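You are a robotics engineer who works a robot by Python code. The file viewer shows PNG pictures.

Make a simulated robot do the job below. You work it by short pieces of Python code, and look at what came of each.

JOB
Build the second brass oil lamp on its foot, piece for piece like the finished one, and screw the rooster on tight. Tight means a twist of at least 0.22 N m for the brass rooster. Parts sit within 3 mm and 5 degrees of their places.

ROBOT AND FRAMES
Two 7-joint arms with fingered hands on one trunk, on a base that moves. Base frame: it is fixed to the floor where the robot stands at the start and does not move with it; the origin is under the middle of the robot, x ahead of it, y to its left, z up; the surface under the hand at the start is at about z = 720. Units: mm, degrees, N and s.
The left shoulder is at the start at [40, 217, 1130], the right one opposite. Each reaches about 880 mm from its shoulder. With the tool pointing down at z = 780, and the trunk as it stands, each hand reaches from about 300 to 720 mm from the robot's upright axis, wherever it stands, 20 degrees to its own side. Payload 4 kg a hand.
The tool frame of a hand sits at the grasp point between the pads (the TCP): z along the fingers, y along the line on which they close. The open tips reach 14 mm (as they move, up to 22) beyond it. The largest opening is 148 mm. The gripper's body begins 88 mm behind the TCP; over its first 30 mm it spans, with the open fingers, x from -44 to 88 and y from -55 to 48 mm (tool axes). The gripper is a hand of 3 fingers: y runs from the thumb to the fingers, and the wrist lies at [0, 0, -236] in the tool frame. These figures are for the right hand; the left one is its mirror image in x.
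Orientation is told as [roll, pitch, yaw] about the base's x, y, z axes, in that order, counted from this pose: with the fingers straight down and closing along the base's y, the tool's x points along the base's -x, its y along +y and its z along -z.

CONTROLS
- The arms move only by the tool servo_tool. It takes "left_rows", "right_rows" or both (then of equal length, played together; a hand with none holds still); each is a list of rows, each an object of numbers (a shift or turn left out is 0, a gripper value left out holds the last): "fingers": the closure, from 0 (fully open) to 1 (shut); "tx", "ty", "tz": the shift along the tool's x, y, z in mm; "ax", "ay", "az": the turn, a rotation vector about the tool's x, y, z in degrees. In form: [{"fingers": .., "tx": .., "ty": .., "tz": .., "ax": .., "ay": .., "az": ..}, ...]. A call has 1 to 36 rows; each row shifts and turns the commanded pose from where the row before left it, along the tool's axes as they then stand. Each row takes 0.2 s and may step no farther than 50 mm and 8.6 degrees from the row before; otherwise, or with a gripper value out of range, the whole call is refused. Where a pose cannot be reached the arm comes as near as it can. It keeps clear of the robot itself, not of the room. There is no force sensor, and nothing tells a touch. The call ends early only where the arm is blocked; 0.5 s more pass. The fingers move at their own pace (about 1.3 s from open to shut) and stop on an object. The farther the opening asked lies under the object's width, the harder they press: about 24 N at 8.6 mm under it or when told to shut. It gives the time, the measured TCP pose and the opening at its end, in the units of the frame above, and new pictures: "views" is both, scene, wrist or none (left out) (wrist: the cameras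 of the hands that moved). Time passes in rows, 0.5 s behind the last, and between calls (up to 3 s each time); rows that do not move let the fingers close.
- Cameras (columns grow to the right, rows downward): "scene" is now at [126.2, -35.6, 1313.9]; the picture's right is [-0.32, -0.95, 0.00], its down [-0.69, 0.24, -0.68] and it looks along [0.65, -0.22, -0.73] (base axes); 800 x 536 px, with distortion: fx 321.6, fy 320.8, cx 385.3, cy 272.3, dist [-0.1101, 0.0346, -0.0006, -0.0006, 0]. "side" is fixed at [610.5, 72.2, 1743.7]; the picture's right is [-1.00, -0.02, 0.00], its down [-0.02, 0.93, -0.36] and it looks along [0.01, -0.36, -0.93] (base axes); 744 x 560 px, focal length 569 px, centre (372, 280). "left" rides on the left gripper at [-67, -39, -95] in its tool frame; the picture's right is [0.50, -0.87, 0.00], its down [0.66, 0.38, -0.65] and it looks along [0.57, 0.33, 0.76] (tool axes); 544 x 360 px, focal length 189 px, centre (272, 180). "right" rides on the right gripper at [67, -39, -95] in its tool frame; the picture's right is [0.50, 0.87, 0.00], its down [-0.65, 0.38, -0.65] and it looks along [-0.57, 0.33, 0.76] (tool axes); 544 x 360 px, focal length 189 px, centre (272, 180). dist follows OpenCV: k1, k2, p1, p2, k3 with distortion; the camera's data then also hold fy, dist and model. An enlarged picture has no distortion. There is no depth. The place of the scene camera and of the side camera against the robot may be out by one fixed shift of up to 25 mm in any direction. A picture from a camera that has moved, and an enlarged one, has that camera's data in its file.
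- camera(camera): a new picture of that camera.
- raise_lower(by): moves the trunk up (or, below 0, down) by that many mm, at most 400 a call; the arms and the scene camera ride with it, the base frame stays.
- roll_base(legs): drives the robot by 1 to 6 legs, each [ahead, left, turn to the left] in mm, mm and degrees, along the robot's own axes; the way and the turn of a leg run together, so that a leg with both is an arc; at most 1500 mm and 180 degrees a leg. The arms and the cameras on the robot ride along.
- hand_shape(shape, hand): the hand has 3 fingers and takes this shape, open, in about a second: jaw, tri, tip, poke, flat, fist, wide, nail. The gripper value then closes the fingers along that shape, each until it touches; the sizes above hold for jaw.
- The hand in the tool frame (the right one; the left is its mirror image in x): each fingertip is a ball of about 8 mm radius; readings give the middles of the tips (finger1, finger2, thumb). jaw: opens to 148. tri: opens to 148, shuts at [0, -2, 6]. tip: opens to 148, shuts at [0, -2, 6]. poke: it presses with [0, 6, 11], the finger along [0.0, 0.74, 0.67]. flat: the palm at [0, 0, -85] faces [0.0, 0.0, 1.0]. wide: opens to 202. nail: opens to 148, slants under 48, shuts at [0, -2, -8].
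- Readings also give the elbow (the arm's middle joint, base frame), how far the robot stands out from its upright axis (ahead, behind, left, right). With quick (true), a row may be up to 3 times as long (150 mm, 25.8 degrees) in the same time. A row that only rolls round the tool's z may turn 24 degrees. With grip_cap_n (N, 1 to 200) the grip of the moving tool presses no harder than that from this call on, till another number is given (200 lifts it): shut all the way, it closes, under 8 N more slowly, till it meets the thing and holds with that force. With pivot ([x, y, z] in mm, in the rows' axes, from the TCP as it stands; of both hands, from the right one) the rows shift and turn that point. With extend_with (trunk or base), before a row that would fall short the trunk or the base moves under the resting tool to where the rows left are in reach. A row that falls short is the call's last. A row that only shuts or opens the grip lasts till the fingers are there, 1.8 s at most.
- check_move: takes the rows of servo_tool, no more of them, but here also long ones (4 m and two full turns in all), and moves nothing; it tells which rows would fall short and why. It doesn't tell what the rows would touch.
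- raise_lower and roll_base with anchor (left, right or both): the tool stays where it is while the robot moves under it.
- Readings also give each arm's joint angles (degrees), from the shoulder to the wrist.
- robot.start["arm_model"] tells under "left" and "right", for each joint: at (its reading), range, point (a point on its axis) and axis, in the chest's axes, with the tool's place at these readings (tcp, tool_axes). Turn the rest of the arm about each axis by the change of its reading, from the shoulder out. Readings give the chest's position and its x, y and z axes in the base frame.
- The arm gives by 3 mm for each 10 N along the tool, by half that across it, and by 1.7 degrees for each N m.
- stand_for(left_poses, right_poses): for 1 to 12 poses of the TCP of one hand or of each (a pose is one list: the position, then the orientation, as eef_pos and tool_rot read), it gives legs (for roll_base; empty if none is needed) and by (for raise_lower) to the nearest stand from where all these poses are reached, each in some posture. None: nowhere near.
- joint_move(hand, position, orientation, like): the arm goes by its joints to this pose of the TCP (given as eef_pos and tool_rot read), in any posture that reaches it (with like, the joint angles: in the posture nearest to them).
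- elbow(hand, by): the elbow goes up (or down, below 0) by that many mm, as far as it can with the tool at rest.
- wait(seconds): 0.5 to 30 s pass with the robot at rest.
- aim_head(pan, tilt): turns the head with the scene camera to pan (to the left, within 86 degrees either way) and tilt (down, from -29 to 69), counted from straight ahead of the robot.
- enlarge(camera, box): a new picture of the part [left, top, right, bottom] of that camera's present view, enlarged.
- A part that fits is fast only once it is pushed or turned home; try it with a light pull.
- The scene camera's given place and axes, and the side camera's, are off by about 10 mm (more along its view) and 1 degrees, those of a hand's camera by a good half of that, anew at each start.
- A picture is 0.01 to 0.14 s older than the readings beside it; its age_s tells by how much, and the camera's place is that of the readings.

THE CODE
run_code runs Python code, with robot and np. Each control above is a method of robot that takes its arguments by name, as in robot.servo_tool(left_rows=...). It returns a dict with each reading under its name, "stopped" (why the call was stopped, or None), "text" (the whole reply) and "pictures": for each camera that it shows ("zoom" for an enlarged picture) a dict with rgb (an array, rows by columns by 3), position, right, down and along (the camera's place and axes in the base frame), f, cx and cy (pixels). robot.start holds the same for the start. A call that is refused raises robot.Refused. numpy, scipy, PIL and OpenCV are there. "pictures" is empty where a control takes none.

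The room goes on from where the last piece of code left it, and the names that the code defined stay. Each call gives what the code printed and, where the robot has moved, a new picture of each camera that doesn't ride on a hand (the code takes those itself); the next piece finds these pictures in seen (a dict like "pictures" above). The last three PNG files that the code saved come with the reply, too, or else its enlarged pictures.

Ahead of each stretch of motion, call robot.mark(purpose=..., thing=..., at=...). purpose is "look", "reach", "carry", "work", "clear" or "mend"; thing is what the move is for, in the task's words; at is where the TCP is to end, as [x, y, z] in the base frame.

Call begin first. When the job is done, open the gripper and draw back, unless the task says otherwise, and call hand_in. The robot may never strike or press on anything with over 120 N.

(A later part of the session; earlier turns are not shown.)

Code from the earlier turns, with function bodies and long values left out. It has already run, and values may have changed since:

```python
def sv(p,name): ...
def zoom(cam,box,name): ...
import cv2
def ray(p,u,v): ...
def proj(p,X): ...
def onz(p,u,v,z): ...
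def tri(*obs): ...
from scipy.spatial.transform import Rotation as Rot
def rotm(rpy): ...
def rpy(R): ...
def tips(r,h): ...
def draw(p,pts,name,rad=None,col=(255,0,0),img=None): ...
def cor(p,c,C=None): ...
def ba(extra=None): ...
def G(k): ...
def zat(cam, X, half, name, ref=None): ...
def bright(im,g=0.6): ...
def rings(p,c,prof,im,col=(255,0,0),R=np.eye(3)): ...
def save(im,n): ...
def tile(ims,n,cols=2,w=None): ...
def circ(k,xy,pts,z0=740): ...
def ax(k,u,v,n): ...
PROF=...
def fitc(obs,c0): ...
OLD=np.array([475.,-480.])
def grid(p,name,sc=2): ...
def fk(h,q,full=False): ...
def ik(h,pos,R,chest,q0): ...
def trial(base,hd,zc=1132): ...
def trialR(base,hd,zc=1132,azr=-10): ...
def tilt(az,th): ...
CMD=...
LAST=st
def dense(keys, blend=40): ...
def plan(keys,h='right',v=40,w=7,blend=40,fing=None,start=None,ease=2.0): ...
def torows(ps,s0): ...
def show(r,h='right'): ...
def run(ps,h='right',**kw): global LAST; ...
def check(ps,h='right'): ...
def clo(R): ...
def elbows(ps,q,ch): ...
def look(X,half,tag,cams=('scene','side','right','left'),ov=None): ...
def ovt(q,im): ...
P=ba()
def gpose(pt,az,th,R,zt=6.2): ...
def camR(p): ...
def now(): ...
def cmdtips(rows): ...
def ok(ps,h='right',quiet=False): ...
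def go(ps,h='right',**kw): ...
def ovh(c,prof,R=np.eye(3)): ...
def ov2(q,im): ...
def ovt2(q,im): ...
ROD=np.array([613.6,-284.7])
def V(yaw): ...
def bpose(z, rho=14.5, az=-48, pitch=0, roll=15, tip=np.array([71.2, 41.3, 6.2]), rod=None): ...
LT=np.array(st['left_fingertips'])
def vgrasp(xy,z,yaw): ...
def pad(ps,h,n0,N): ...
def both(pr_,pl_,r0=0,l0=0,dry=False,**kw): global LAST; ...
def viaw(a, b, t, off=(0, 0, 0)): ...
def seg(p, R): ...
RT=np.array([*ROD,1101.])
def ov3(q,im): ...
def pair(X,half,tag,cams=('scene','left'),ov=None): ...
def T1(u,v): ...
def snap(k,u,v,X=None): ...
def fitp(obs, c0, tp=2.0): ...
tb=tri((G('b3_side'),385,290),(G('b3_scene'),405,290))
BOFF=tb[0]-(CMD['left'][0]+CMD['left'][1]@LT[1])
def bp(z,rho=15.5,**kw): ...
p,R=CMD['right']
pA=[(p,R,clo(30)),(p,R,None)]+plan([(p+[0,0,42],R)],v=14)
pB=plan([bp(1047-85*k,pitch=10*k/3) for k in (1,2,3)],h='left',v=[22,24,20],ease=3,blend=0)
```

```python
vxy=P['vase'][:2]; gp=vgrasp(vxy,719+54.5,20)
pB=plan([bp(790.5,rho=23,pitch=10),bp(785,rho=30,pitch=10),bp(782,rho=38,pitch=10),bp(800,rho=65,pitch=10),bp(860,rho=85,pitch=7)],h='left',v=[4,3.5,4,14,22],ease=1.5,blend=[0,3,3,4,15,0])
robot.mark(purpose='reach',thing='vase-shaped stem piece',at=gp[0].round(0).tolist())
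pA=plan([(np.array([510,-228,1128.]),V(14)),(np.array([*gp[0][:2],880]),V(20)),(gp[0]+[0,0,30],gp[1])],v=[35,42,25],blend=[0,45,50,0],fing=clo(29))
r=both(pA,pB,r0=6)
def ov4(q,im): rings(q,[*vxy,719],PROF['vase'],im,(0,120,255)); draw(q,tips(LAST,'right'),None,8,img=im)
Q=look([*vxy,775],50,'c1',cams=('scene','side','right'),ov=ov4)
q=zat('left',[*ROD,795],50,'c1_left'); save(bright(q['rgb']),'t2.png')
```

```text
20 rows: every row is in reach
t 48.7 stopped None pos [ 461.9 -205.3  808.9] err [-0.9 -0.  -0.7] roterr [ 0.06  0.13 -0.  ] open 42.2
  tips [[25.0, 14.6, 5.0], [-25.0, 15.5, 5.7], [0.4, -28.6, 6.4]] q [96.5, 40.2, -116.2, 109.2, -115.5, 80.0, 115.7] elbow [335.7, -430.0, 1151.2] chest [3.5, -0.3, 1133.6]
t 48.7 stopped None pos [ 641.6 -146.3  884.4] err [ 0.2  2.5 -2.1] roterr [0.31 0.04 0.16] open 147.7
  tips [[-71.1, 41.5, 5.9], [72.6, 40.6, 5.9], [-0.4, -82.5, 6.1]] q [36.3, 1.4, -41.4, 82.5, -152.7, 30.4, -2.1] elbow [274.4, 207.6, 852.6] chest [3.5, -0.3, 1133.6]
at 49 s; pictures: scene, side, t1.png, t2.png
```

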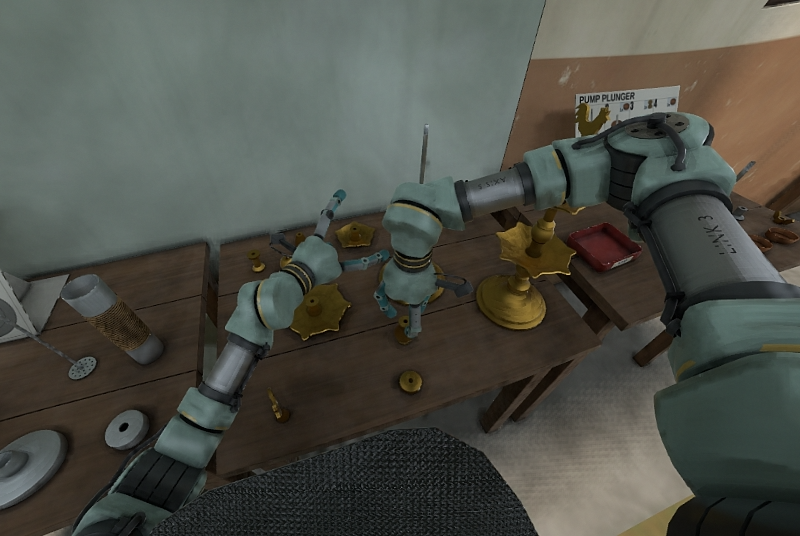

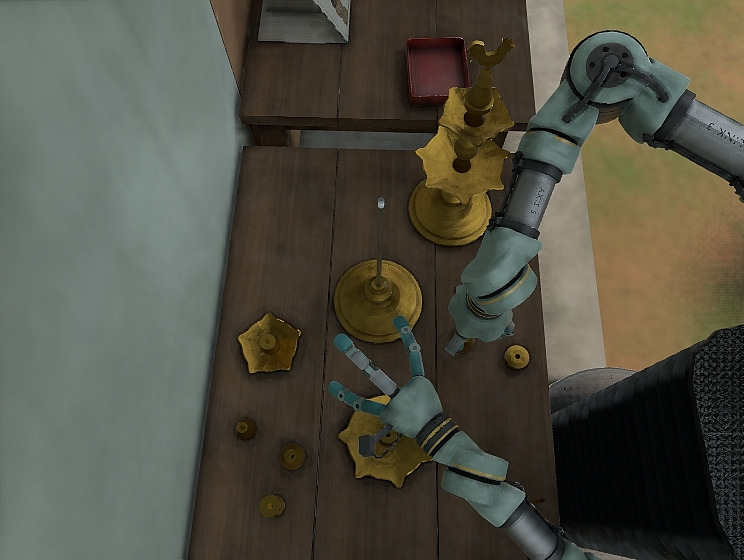

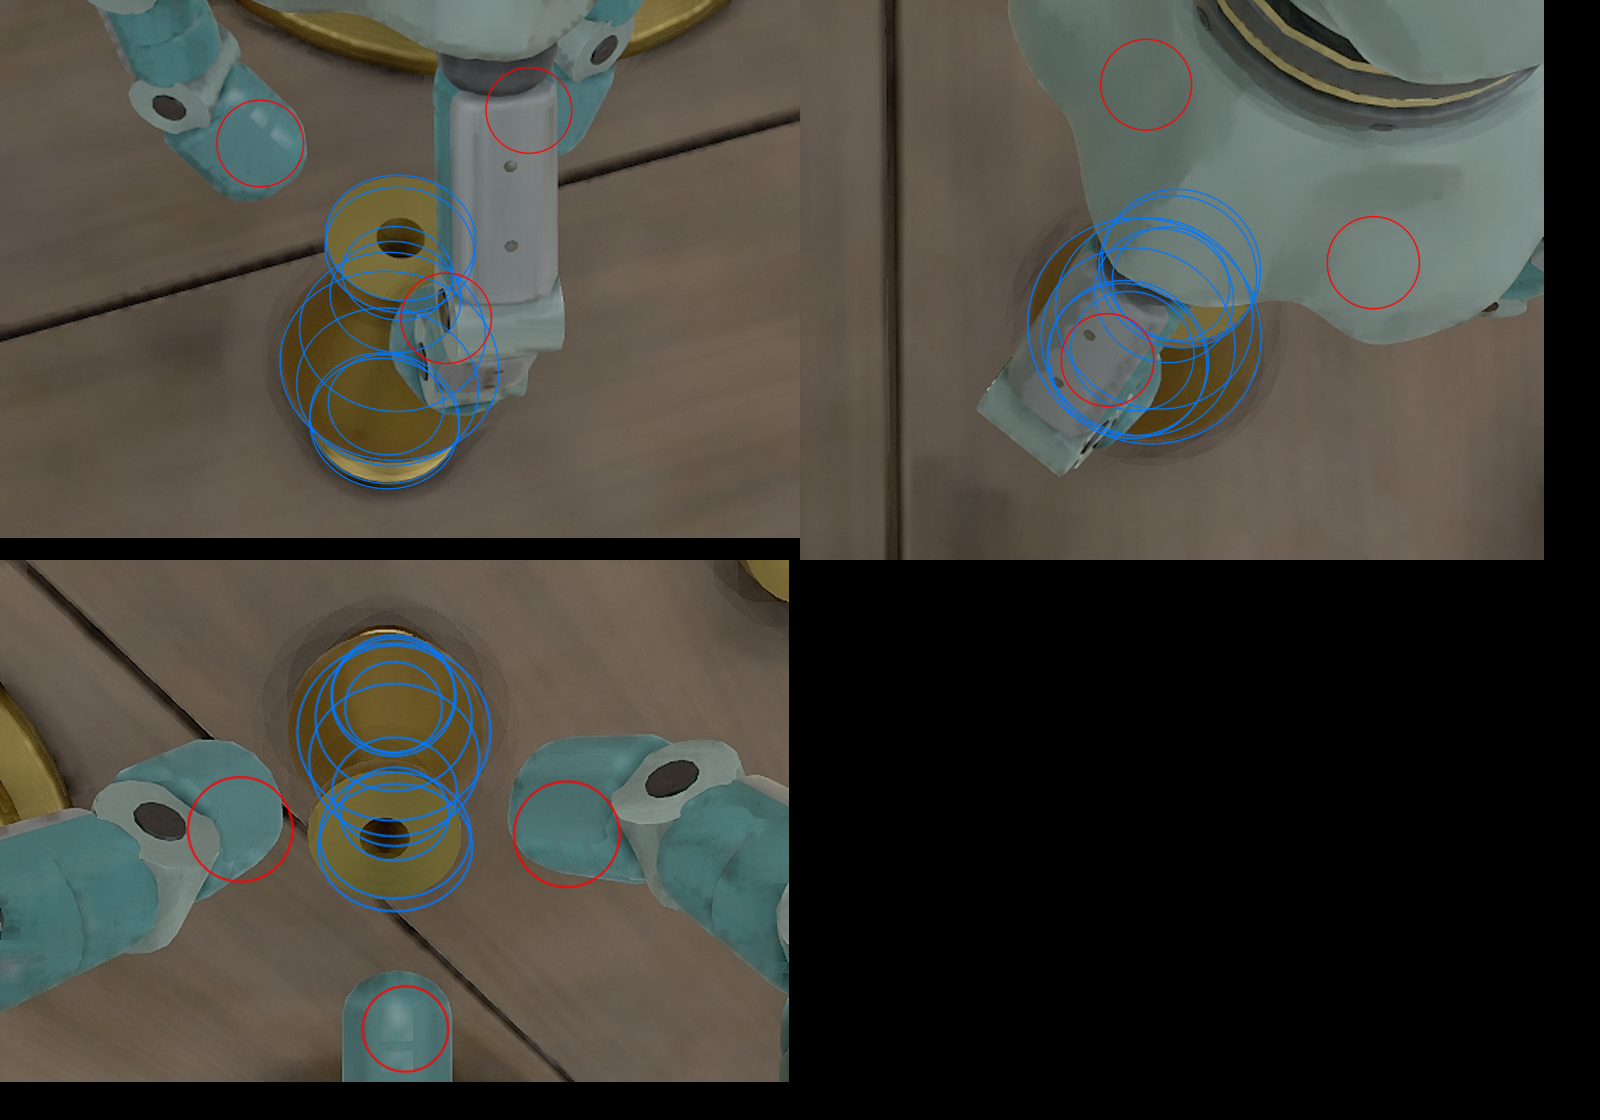

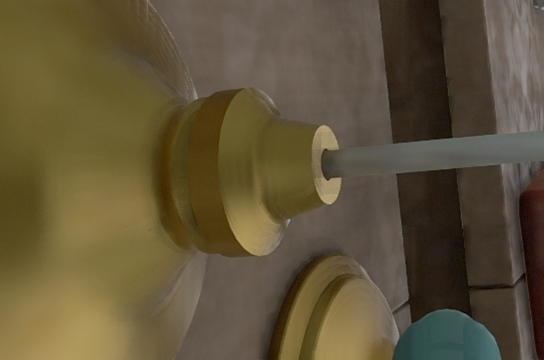

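```python
ps=plan([(gp[0]+[0,0,1],gp[1])],v=11); p,R,_=ps[-1]; ps+=[(p,R,None),(p,R,1.0),(p,R,None)]
r=go(ps,grip_cap_n=16)
def ov4(q,im): rings(q,[*vxy,719],[(0,15),(66,14),(66,4.5)],im,(0,120,255))
Q=look([*vxy,760],48,'c2',cams=('scene','right'),ov=ov4)
```

```text
t 52.7 stopped None pos [ 462.1 -205.2  780.2] err [-0.7  0.1 -0.4] roterr [ 0.06  0.13 -0.  ] open 19.5
  tips [[12.1, 6.4, 5.1], [-15.0, 9.1, 5.0], [0.3, -15.9, 4.9]] q [92.7, 39.5, -116.6, 107.3, -117.7, 77.6, 116.7] elbow [338.9, -429.9, 1134.4] chest [3.8, -0.4, 1133.6]
at 53 s; pictures: scene, side, t1.png
```

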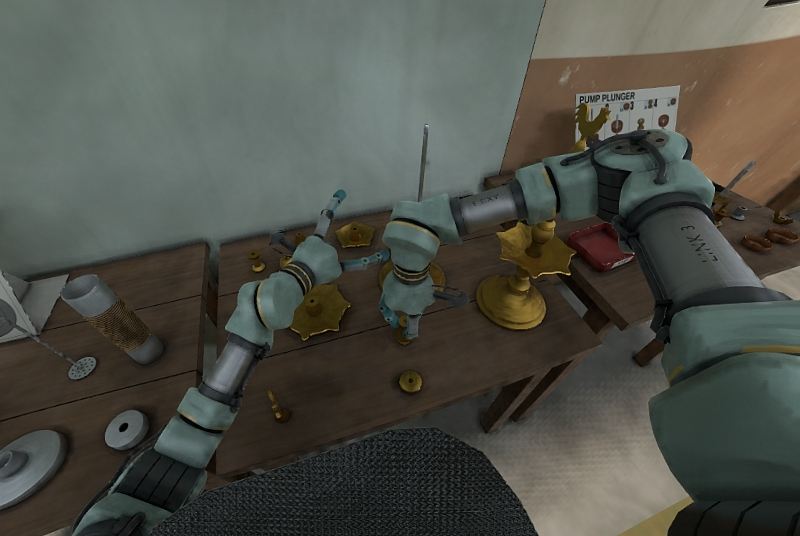

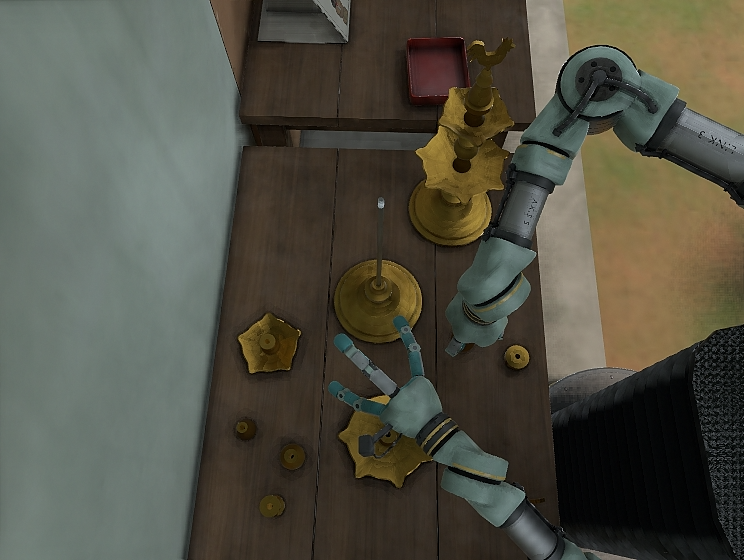

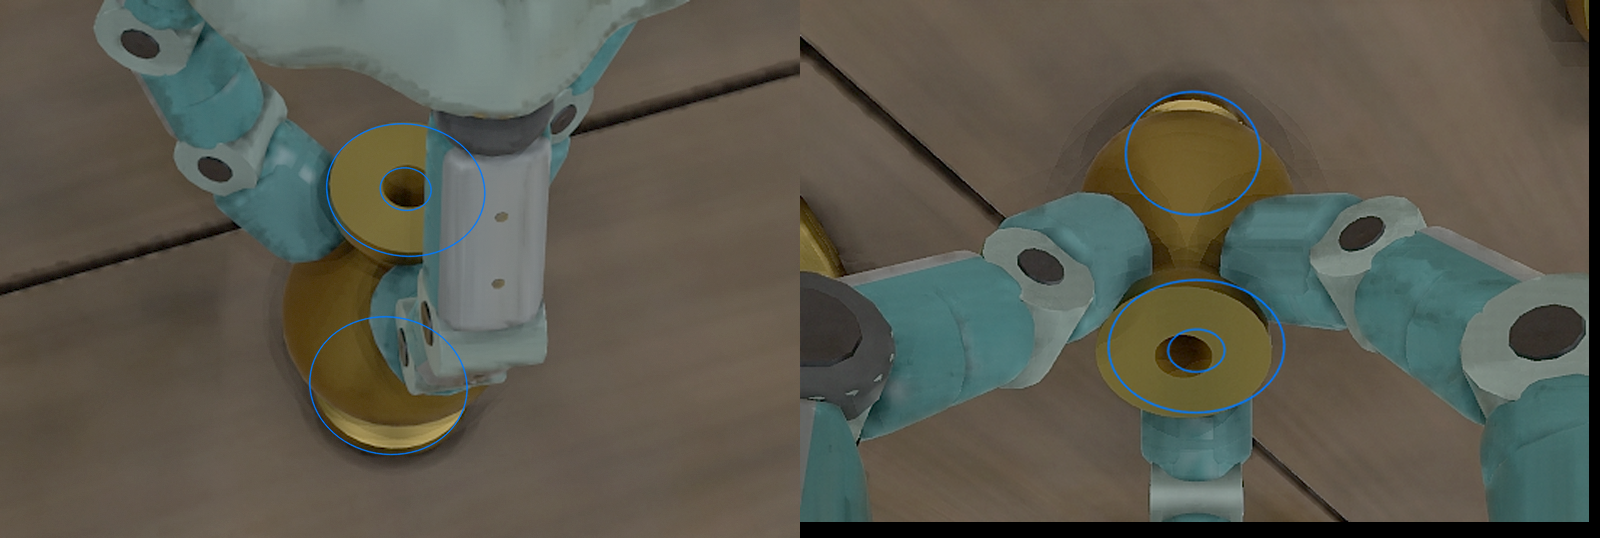

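```python
AXY=np.array([613.25,-283.6]); RTZ=1104.1
robot.mark(purpose='carry',thing='vase-shaped stem piece',at=[613,-284,1095])
p,R=CMD['right']
pA=plan([(p+[0,0,60],R),(np.array([490,-220,1000.]),V(17)),(np.array([545,-250,1180.]),V(12)),(np.array([*AXY,RTZ+11+61.6]),V(10))],v=[25,42,42,22],blend=[0,25,60,35,0])
pB=plan([bp(960,rho=70,pitch=3),bp(1018,rho=40),bp(1018,rho=14)],h='left',v=[30,25,10],blend=[0,30,15,0])
print(len(pA),len(pB))
r=both(pA,pB,l0=len(pA)-len(pB)+3)
pair(RT+[0,0,32],48,'c3')
```

```text
16 11
19 rows: every row is in reach
t 57.2 stopped None pos [ 615.5 -284.7 1179.3] err [ 2.2 -1.1  2.6] roterr [ 0.12 -0.08  0.1 ] open 20.2
  tips [[12.1, 6.4, 5.1], [-14.4, 8.1, 5.3], [0.3, -15.9, 4.9]] q [124.1, 14.4, -131.9, 25.6, -99.2, 136.3, 33.8] elbow [350.1, -286.4, 1314.1] chest [5.0, -1.0, 1131.5]
t 57.2 stopped None pos [ 663.2 -211.4 1043.4] err [-1.3  2.  -0.5] roterr [ 0.21 -0.08  0.17] open 147.7
  tips [[-71.1, 41.5, 5.9], [72.6, 40.6, 5.9], [-0.4, -82.5, 6.1]] q [48.4, -10.1, -36.5, 80.6, -163.2, 39.0, 3.1] elbow [321.6, 135.9, 911.0] chest [5.0, -1.0, 1131.5]
at 57 s; pictures: scene, side, t1.png
```

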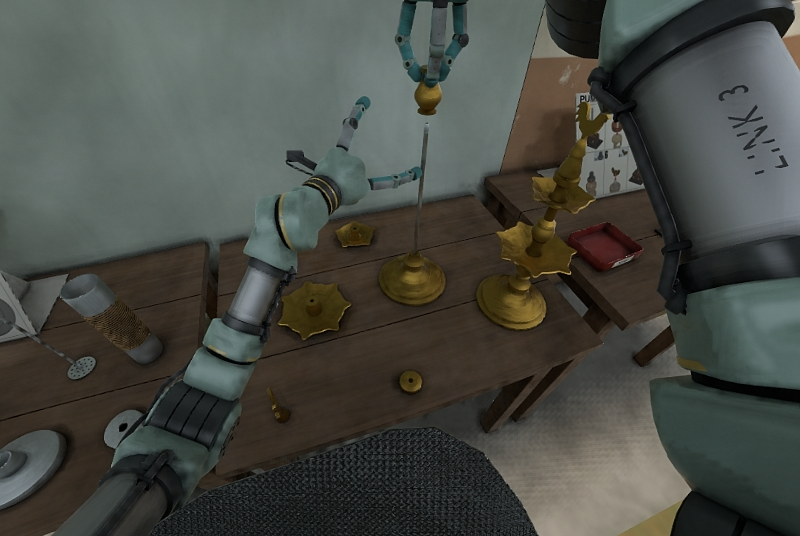

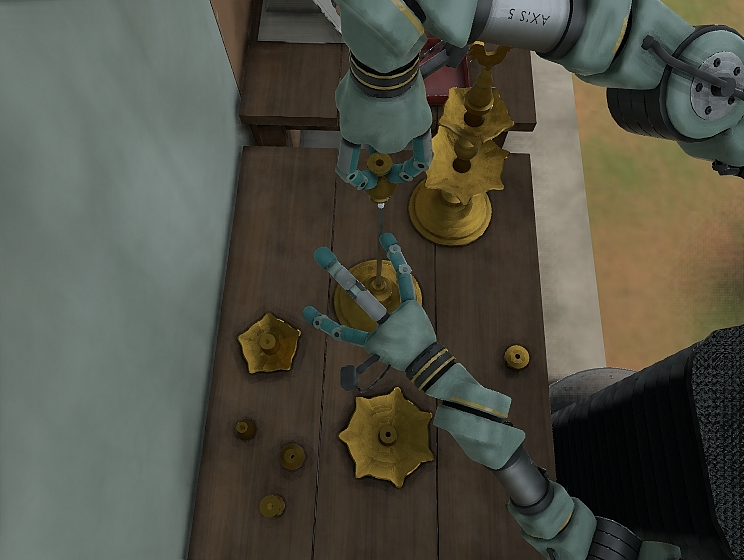

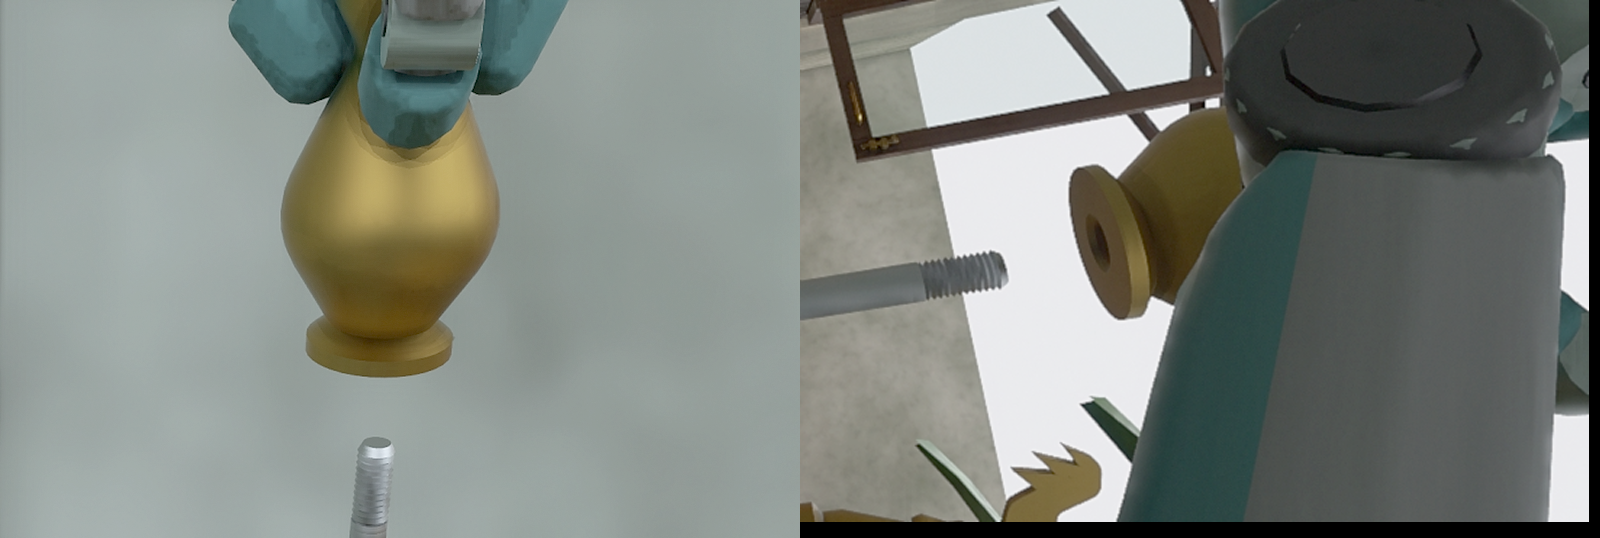

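```python
ims=[]
for c,X,h in [('scene',RT+[0,0,18],30),('left',RT+[0,0,10],26),('side',RT+[0,0,42],34)]:
    q=zat(c,X,h,'c4_'+c); im=bright(q['rgb'])
    if im.shape[1]<700: im=cv2.resize(im,None,fx=1.45,fy=1.45,interpolation=cv2.INTER_CUBIC)
    ims.append(im)
tile(ims,'t1.png')
```

```text
at 57 s; pictures: t1.png
```

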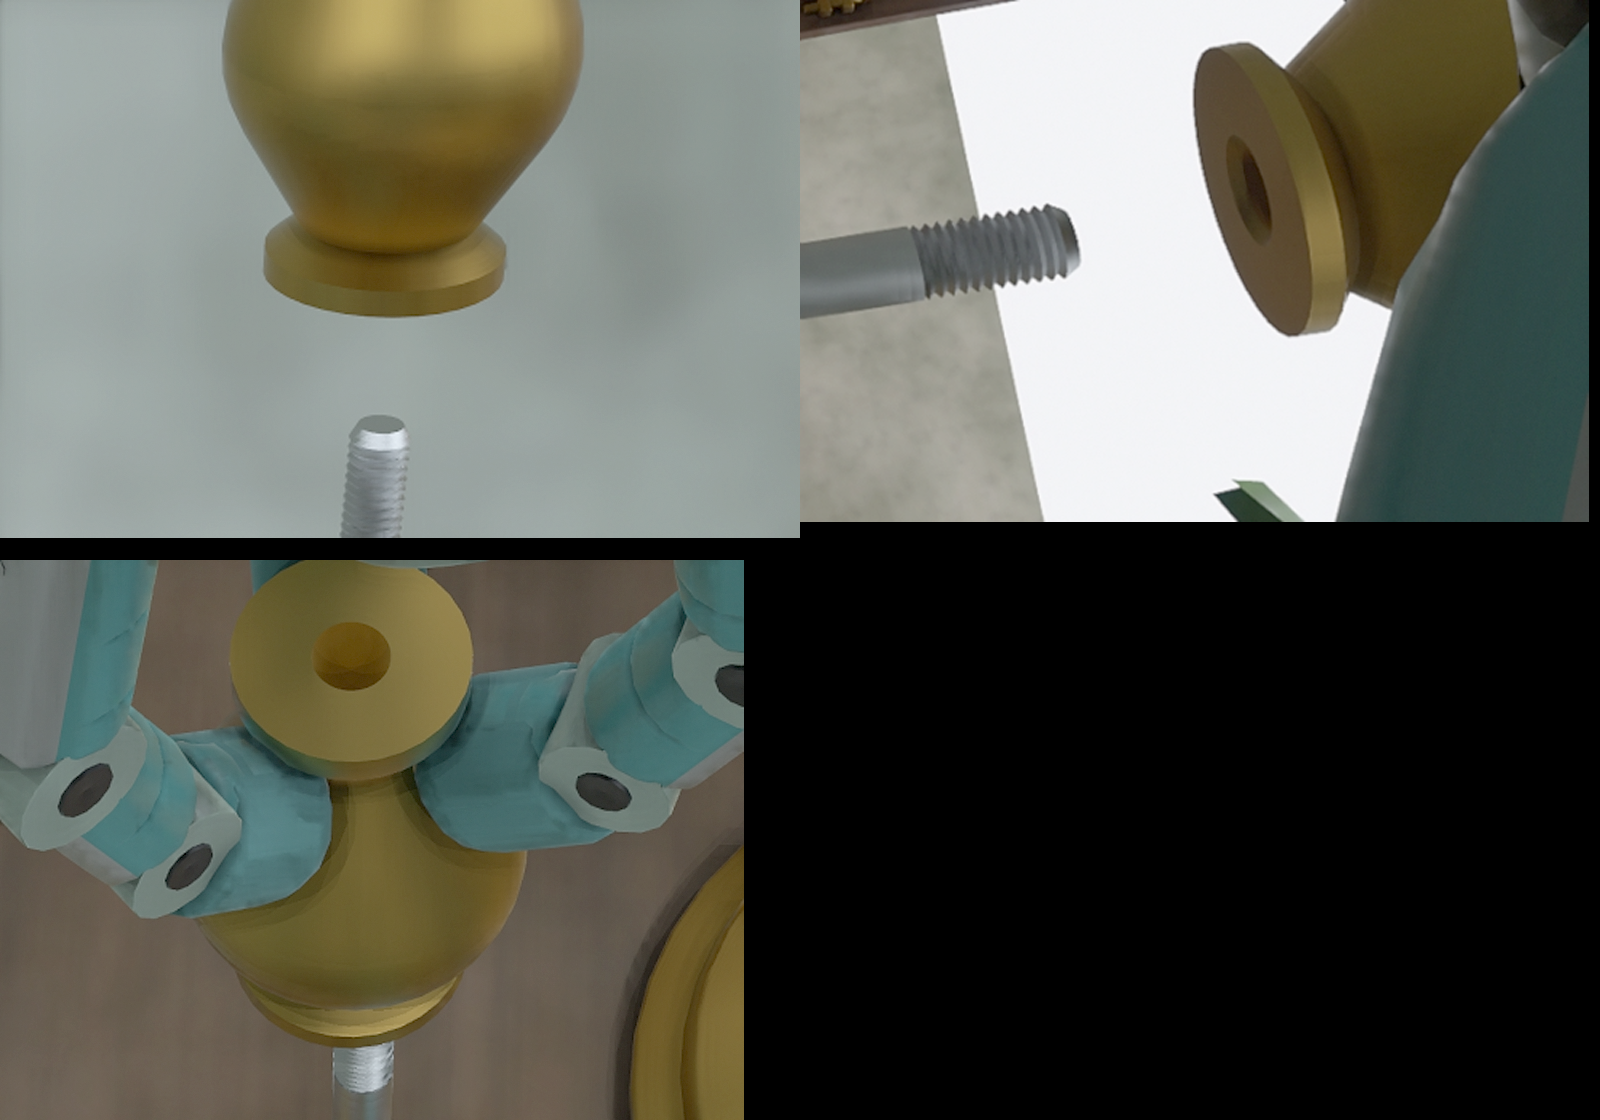

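```python
SD=snap('d4',376,48)['position']-G('d4')['position']
def sside(k):
    q=dict(G(k)); q['position']=q['position']+SD; return q
qs=snap('c4_scene',380,424); ql=snap('c4_left',*T1(1070,238)); qd=sside('c4_side')
x=fitp([(qs,264,272,0,15),(qs,504,283,0,15),(qs,390,317,0,15),(qs,310,303,0,15),(qs,470,307,0,15),(qs,223,55,23,22),(qs,583,40,26,22),
 (ql,*T1(1249,189),0,0),(ql,*T1(1207,50),0,15),(ql,*T1(1291,336),0,15),(ql,*T1(1212,190),0,15),(ql,*T1(1294,190),0,15),
 (qd,352,96,66,0),(qd,350,488,0,15),(qd,240,418,0,15),(qd,458,425,0,15)],RT+[0,0,16])
```

```text
bottom - rod tip [ 2.11  0.21 17.68] tilt [-0.79  0.68] sd [0.08 0.1  0.07 0.16 0.12] res [ 0.4 -0.9 -0.7 -2.  -0.  -0.9 -3.9  1.3 -0.8  3.   1.8  2.   3.8 -0.3
  1.2  0.2 -0.8 -1.1 -0.4  0.3]
at 57 s; pictures: none, as the robot has not moved
```

```python
def adjust(x,h0,dz,gain=1.0,tg=0.8):
    # turn about the piece's bottom (h0 under the TCP) and shift it over the rod
    p,R=CMD['right']; D=Rot.from_rotvec(np.radians([-x[3]*tg,-x[4]*tg,0])).as_matrix(); b=p-[0,0,h0]
    return b+D@np.array([0,0,h0])+np.array([*(-(x[:2]-RT[:2])*gain),dz]),D@R
r=go(plan([adjust(x,60,-13.5,gain=0.8)],v=5,ease=1))
def trio(tag,zs=(10,6,36),hs=(26,22,34)):
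    ims=[]
    for c,z,h in zip(('scene','left','side'),zs,hs):
        q=zat(c,RT+[0,0,z],h,tag+'_'+c); im=bright(q['rgb'])
        if im.shape[1]<700: im=cv2.resize(im,None,fx=1.45,fy=1.45,interpolation=cv2.INTER_CUBIC)
        ims.append(im)
    tile(ims,'t1.png')
trio('c5')
```

```text
t 59.2 stopped None pos [ 609.4 -286.1 1163.5] err [-1.6 -1.7  0.3] roterr [ 0.28 -0.    0.21] open 20.2
  tips [[12.1, 6.4, 5.1], [-14.4, 8.1, 5.3], [0.3, -15.9, 4.9]] q [125.5, 20.0, -126.6, 38.4, -97.6, 128.0, 46.1] elbow [336.6, -320.7, 1322.8] chest [4.8, -1.2, 1131.5]
at 59 s; pictures: scene, side, t1.png
```

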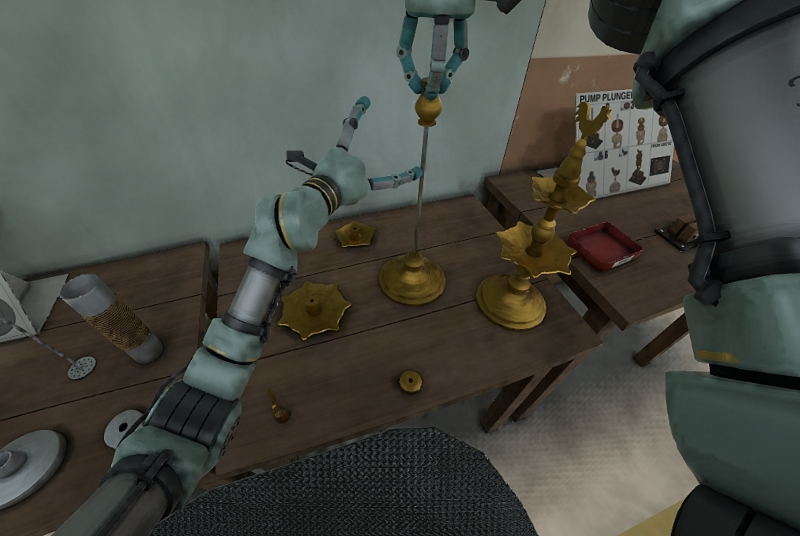

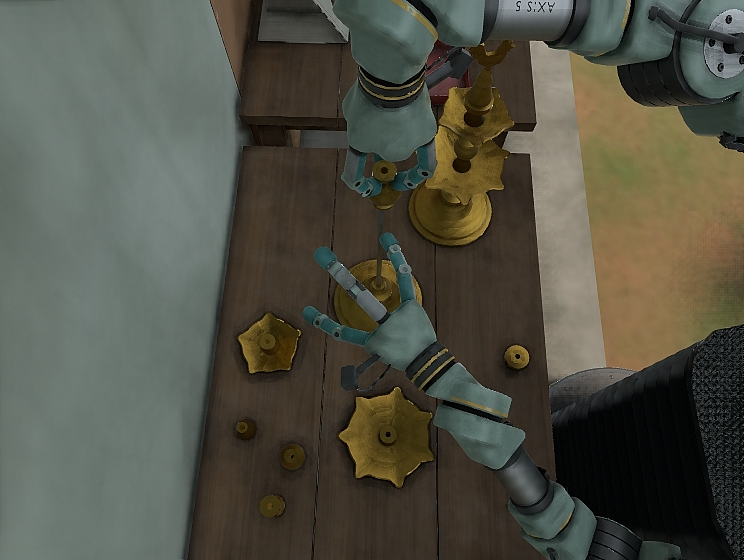

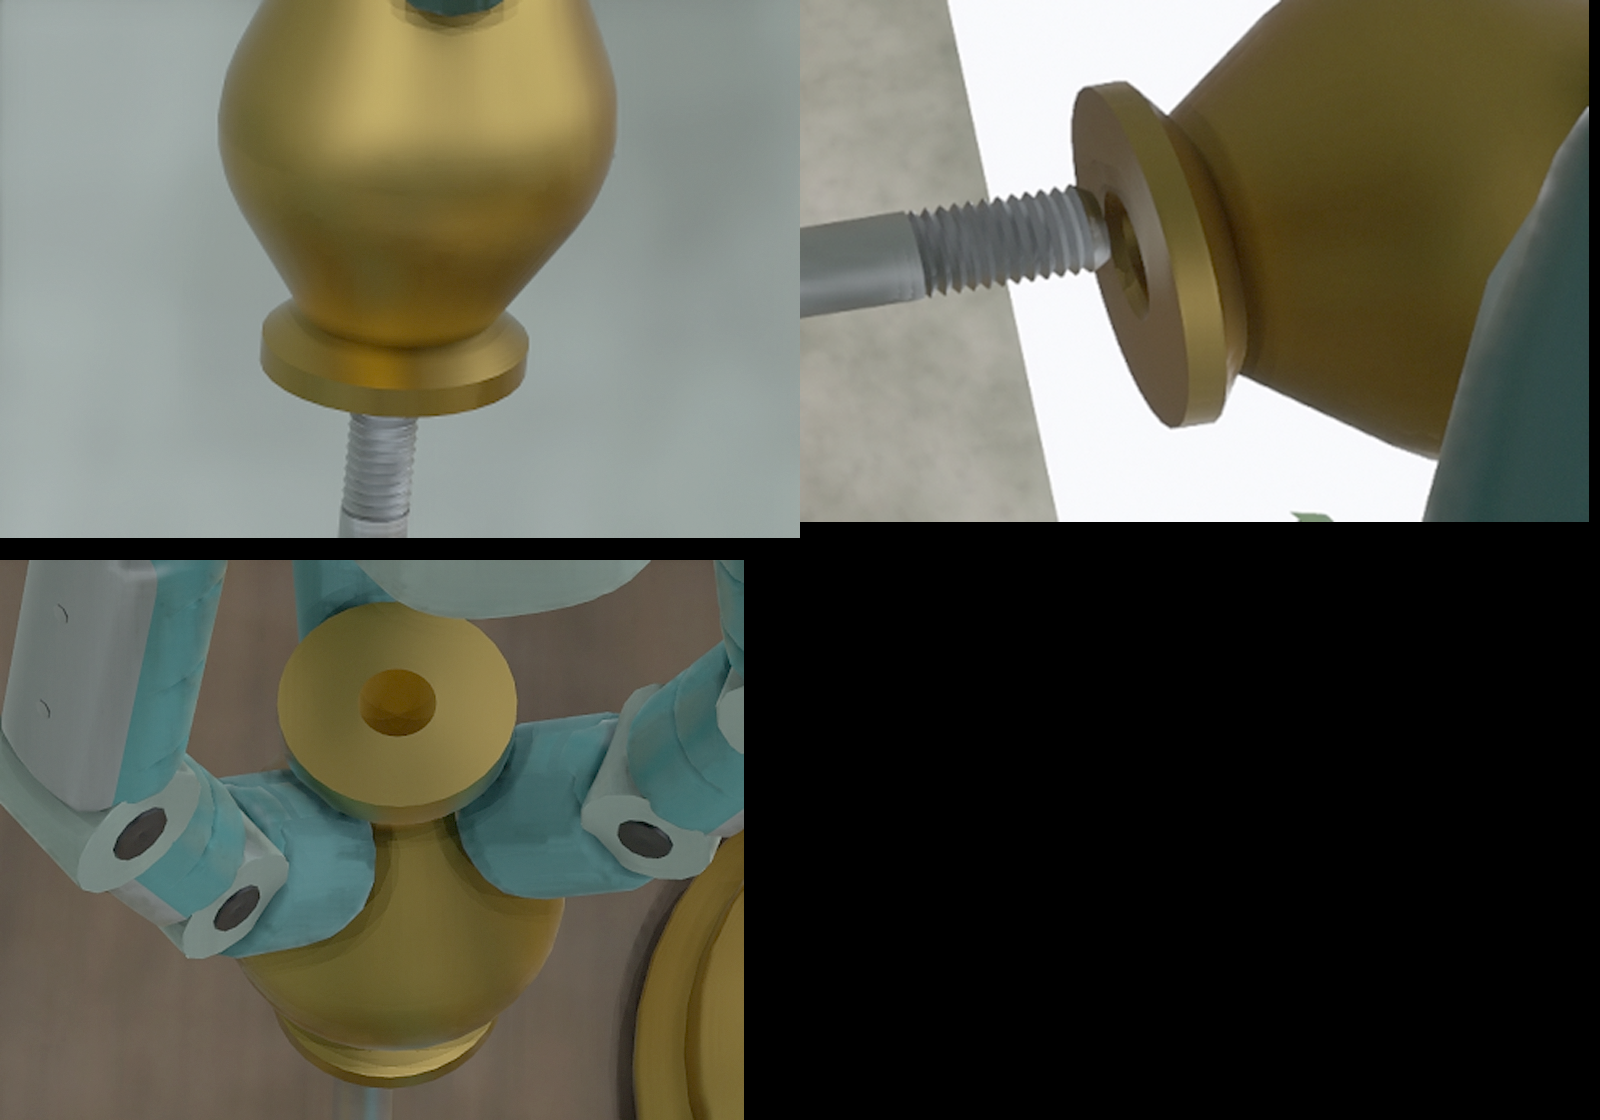

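```python
TE=RT+[0,0,-16.5]
qs=snap('c5_scene',376,508,TE); ql=snap('c5_left',*T1(1099,227)); qd=sside('c5_side')
x=fitp([(qs,260,361,0,15),(qs,526,378,0,15),(qs,400,416,0,15),(qs,310,399,0,15),(qs,490,403,0,15),(qs,218,125,23,22),(qs,617,115,26,22),
 (ql,*T1(1126,256),0,0),(ql,*T1(1086,88),0,15),(ql,*T1(1172,428),0,15),(ql,*T1(1110,310),0,15),(ql,*T1(1168,250),0,15),
 (qd,397,143,66,0),(qd,385,528,0,15),(qd,277,460,0,15),(qd,494,464,0,15)],RT+[0,0,3])
```

```text
bottom - rod tip [-2.6   0.83  1.43] tilt [0.23 0.15] sd [0.08 0.11 0.07 0.16 0.12] res [ 1.   0.5  1.4  0.8  0.8 -1.9 -4.1 -0.4  0.   2.7  3.4  3.1  0.6 -0.5
  0.9 -1.4 -0.8 -1.9  0.1  0.1]
at 59 s; pictures: none, as the robot has not moved
```

```python
p,R=CMD['right']
r=go(plan([(p+[2.1,-0.7,0],R)],v=1.2,ease=1))
trio('c6')
```

```text
t 59.9 stopped None pos [ 610.6 -285.9 1163.1] err [-2.5 -0.8 -0.1] roterr [0.26 0.1  0.21] open 20.2
  tips [[12.1, 6.4, 5.1], [-14.4, 8.1, 5.3], [0.3, -15.9, 4.9]] q [125.3, 19.7, -126.8, 37.7, -97.6, 128.3, 45.5] elbow [337.2, -317.7, 1320.1] chest [5.0, -1.1, 1131.5]
at 60 s; pictures: scene, side, t1.png
```

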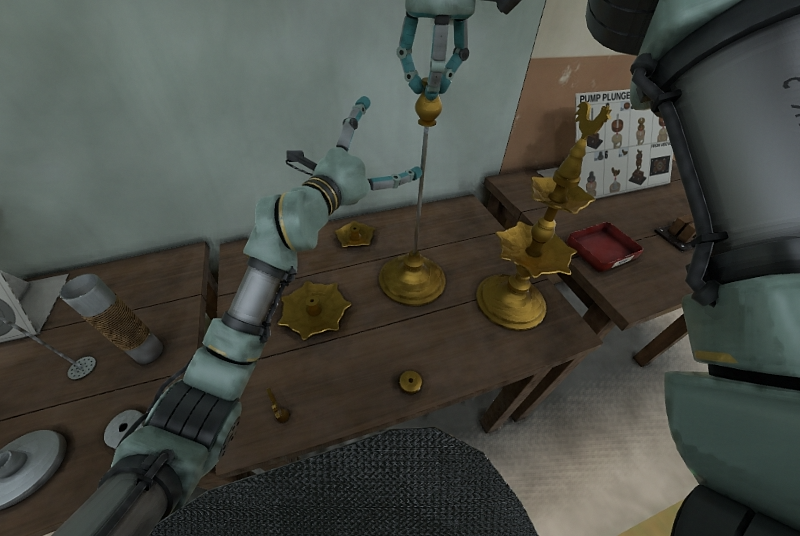

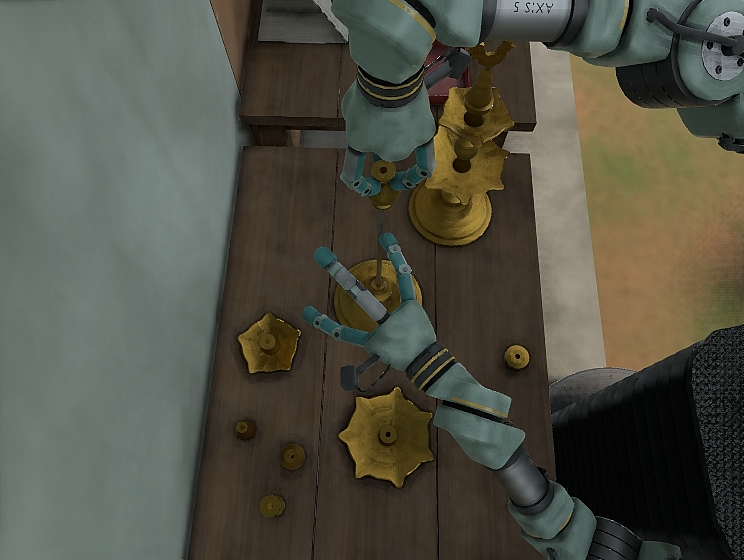

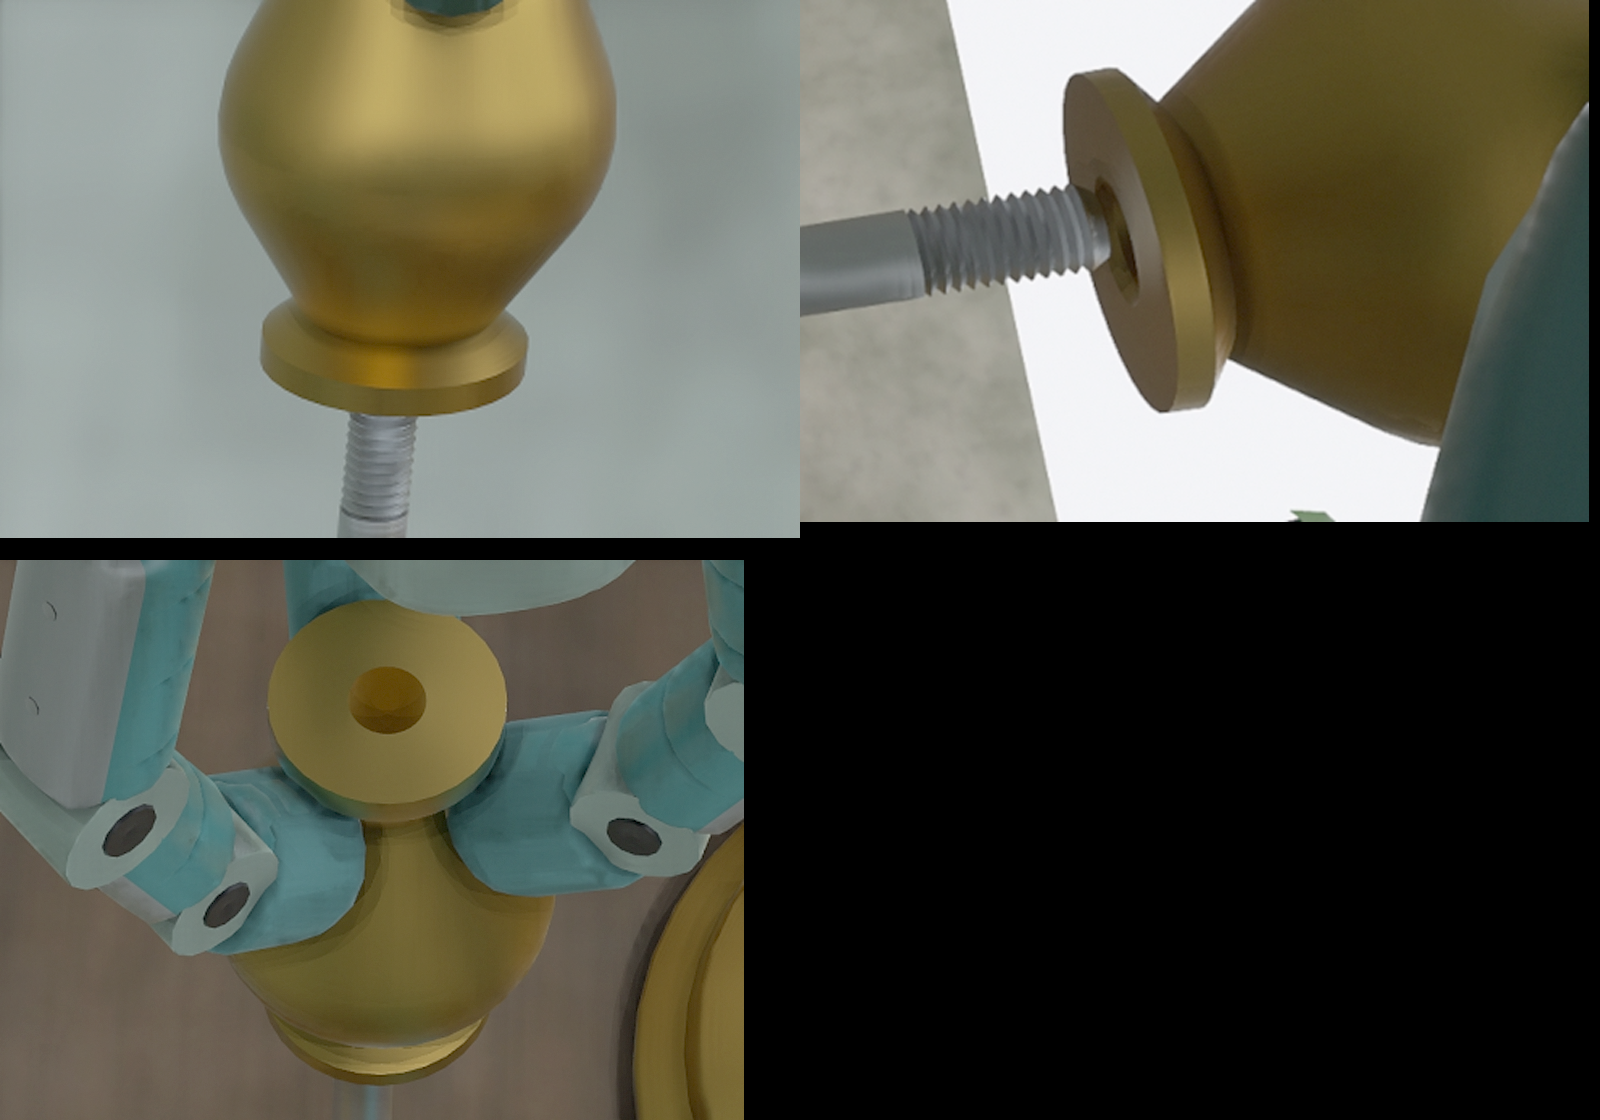

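```python
p,R=CMD['right']
r=go(plan([(p+[1.1,-0.2,-1],R),(p+[1.1,-0.2,-9],R),(p+[0.8,0.4,-72],R)],v=[1.5,3,11],ease=1,blend=0))
pair(RT+[0,0,-50],60,'c7')
```

```text
t 62.7 stopped None pos [ 611.4 -285.8 1091.4] err [-2.5 -1.1  0.2] roterr [ 0.18 -0.02  0.21] open 19.4
  tips [[11.8, 8.4, 4.8], [-14.4, 8.1, 5.3], [0.3, -15.9, 4.9]] q [119.5, 27.8, -116.8, 54.0, -101.1, 116.8, 62.2] elbow [340.7, -364.4, 1285.2] chest [5.5, -2.1, 1133.1]
at 63 s; pictures: scene, side, t1.png
```

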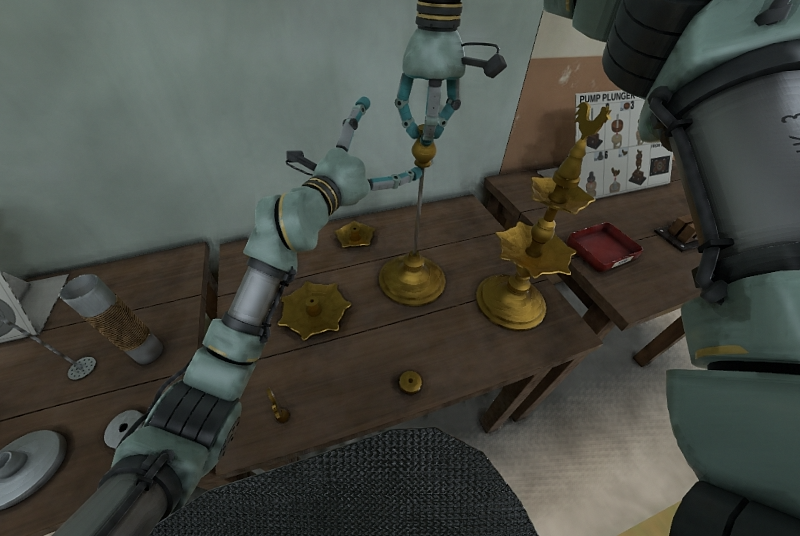

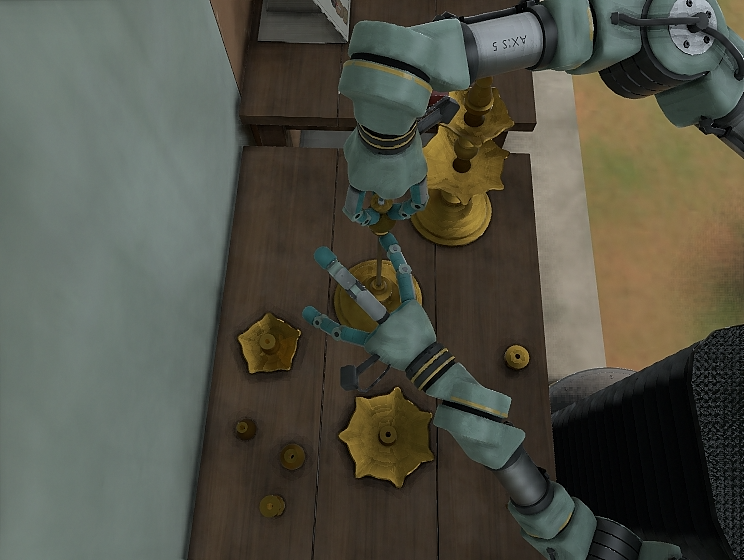

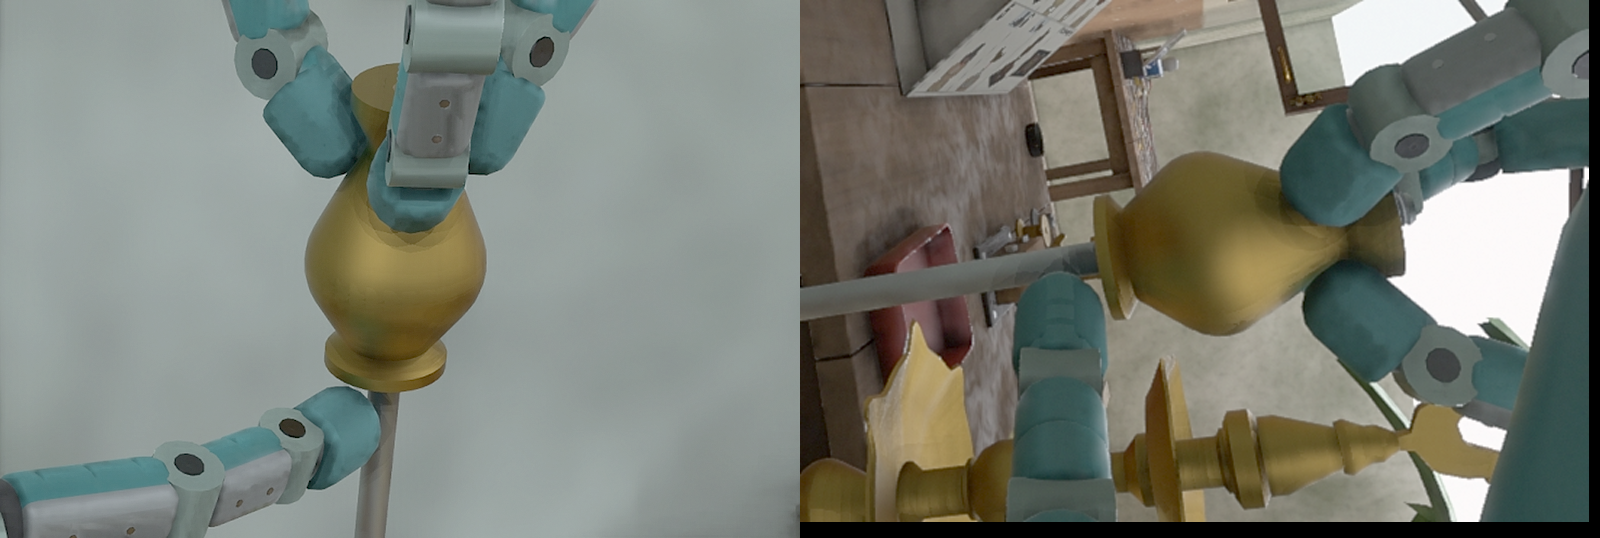

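```python
q=zat('left',[*OLD,1060],60,'e1'); im=cv2.resize(bright(q['rgb']),None,fx=1.45,fy=1.45,interpolation=cv2.INTER_CUBIC)
q=zat('scene',[*OLD,1045],45,'e2'); im2=bright(q['rgb'])
q=zat('scene',[*P['disc'][:2],728],28,'e3'); im3=bright(q['rgb'])
q=zat('left',[*OLD,1140],50,'e4'); im4=cv2.resize(bright(q['rgb']),None,fx=1.45,fy=1.45,interpolation=cv2.INTER_CUBIC)
tile([im,im2,im3,im4],'t1.png')
```

```text
at 63 s; pictures: t1.png
```

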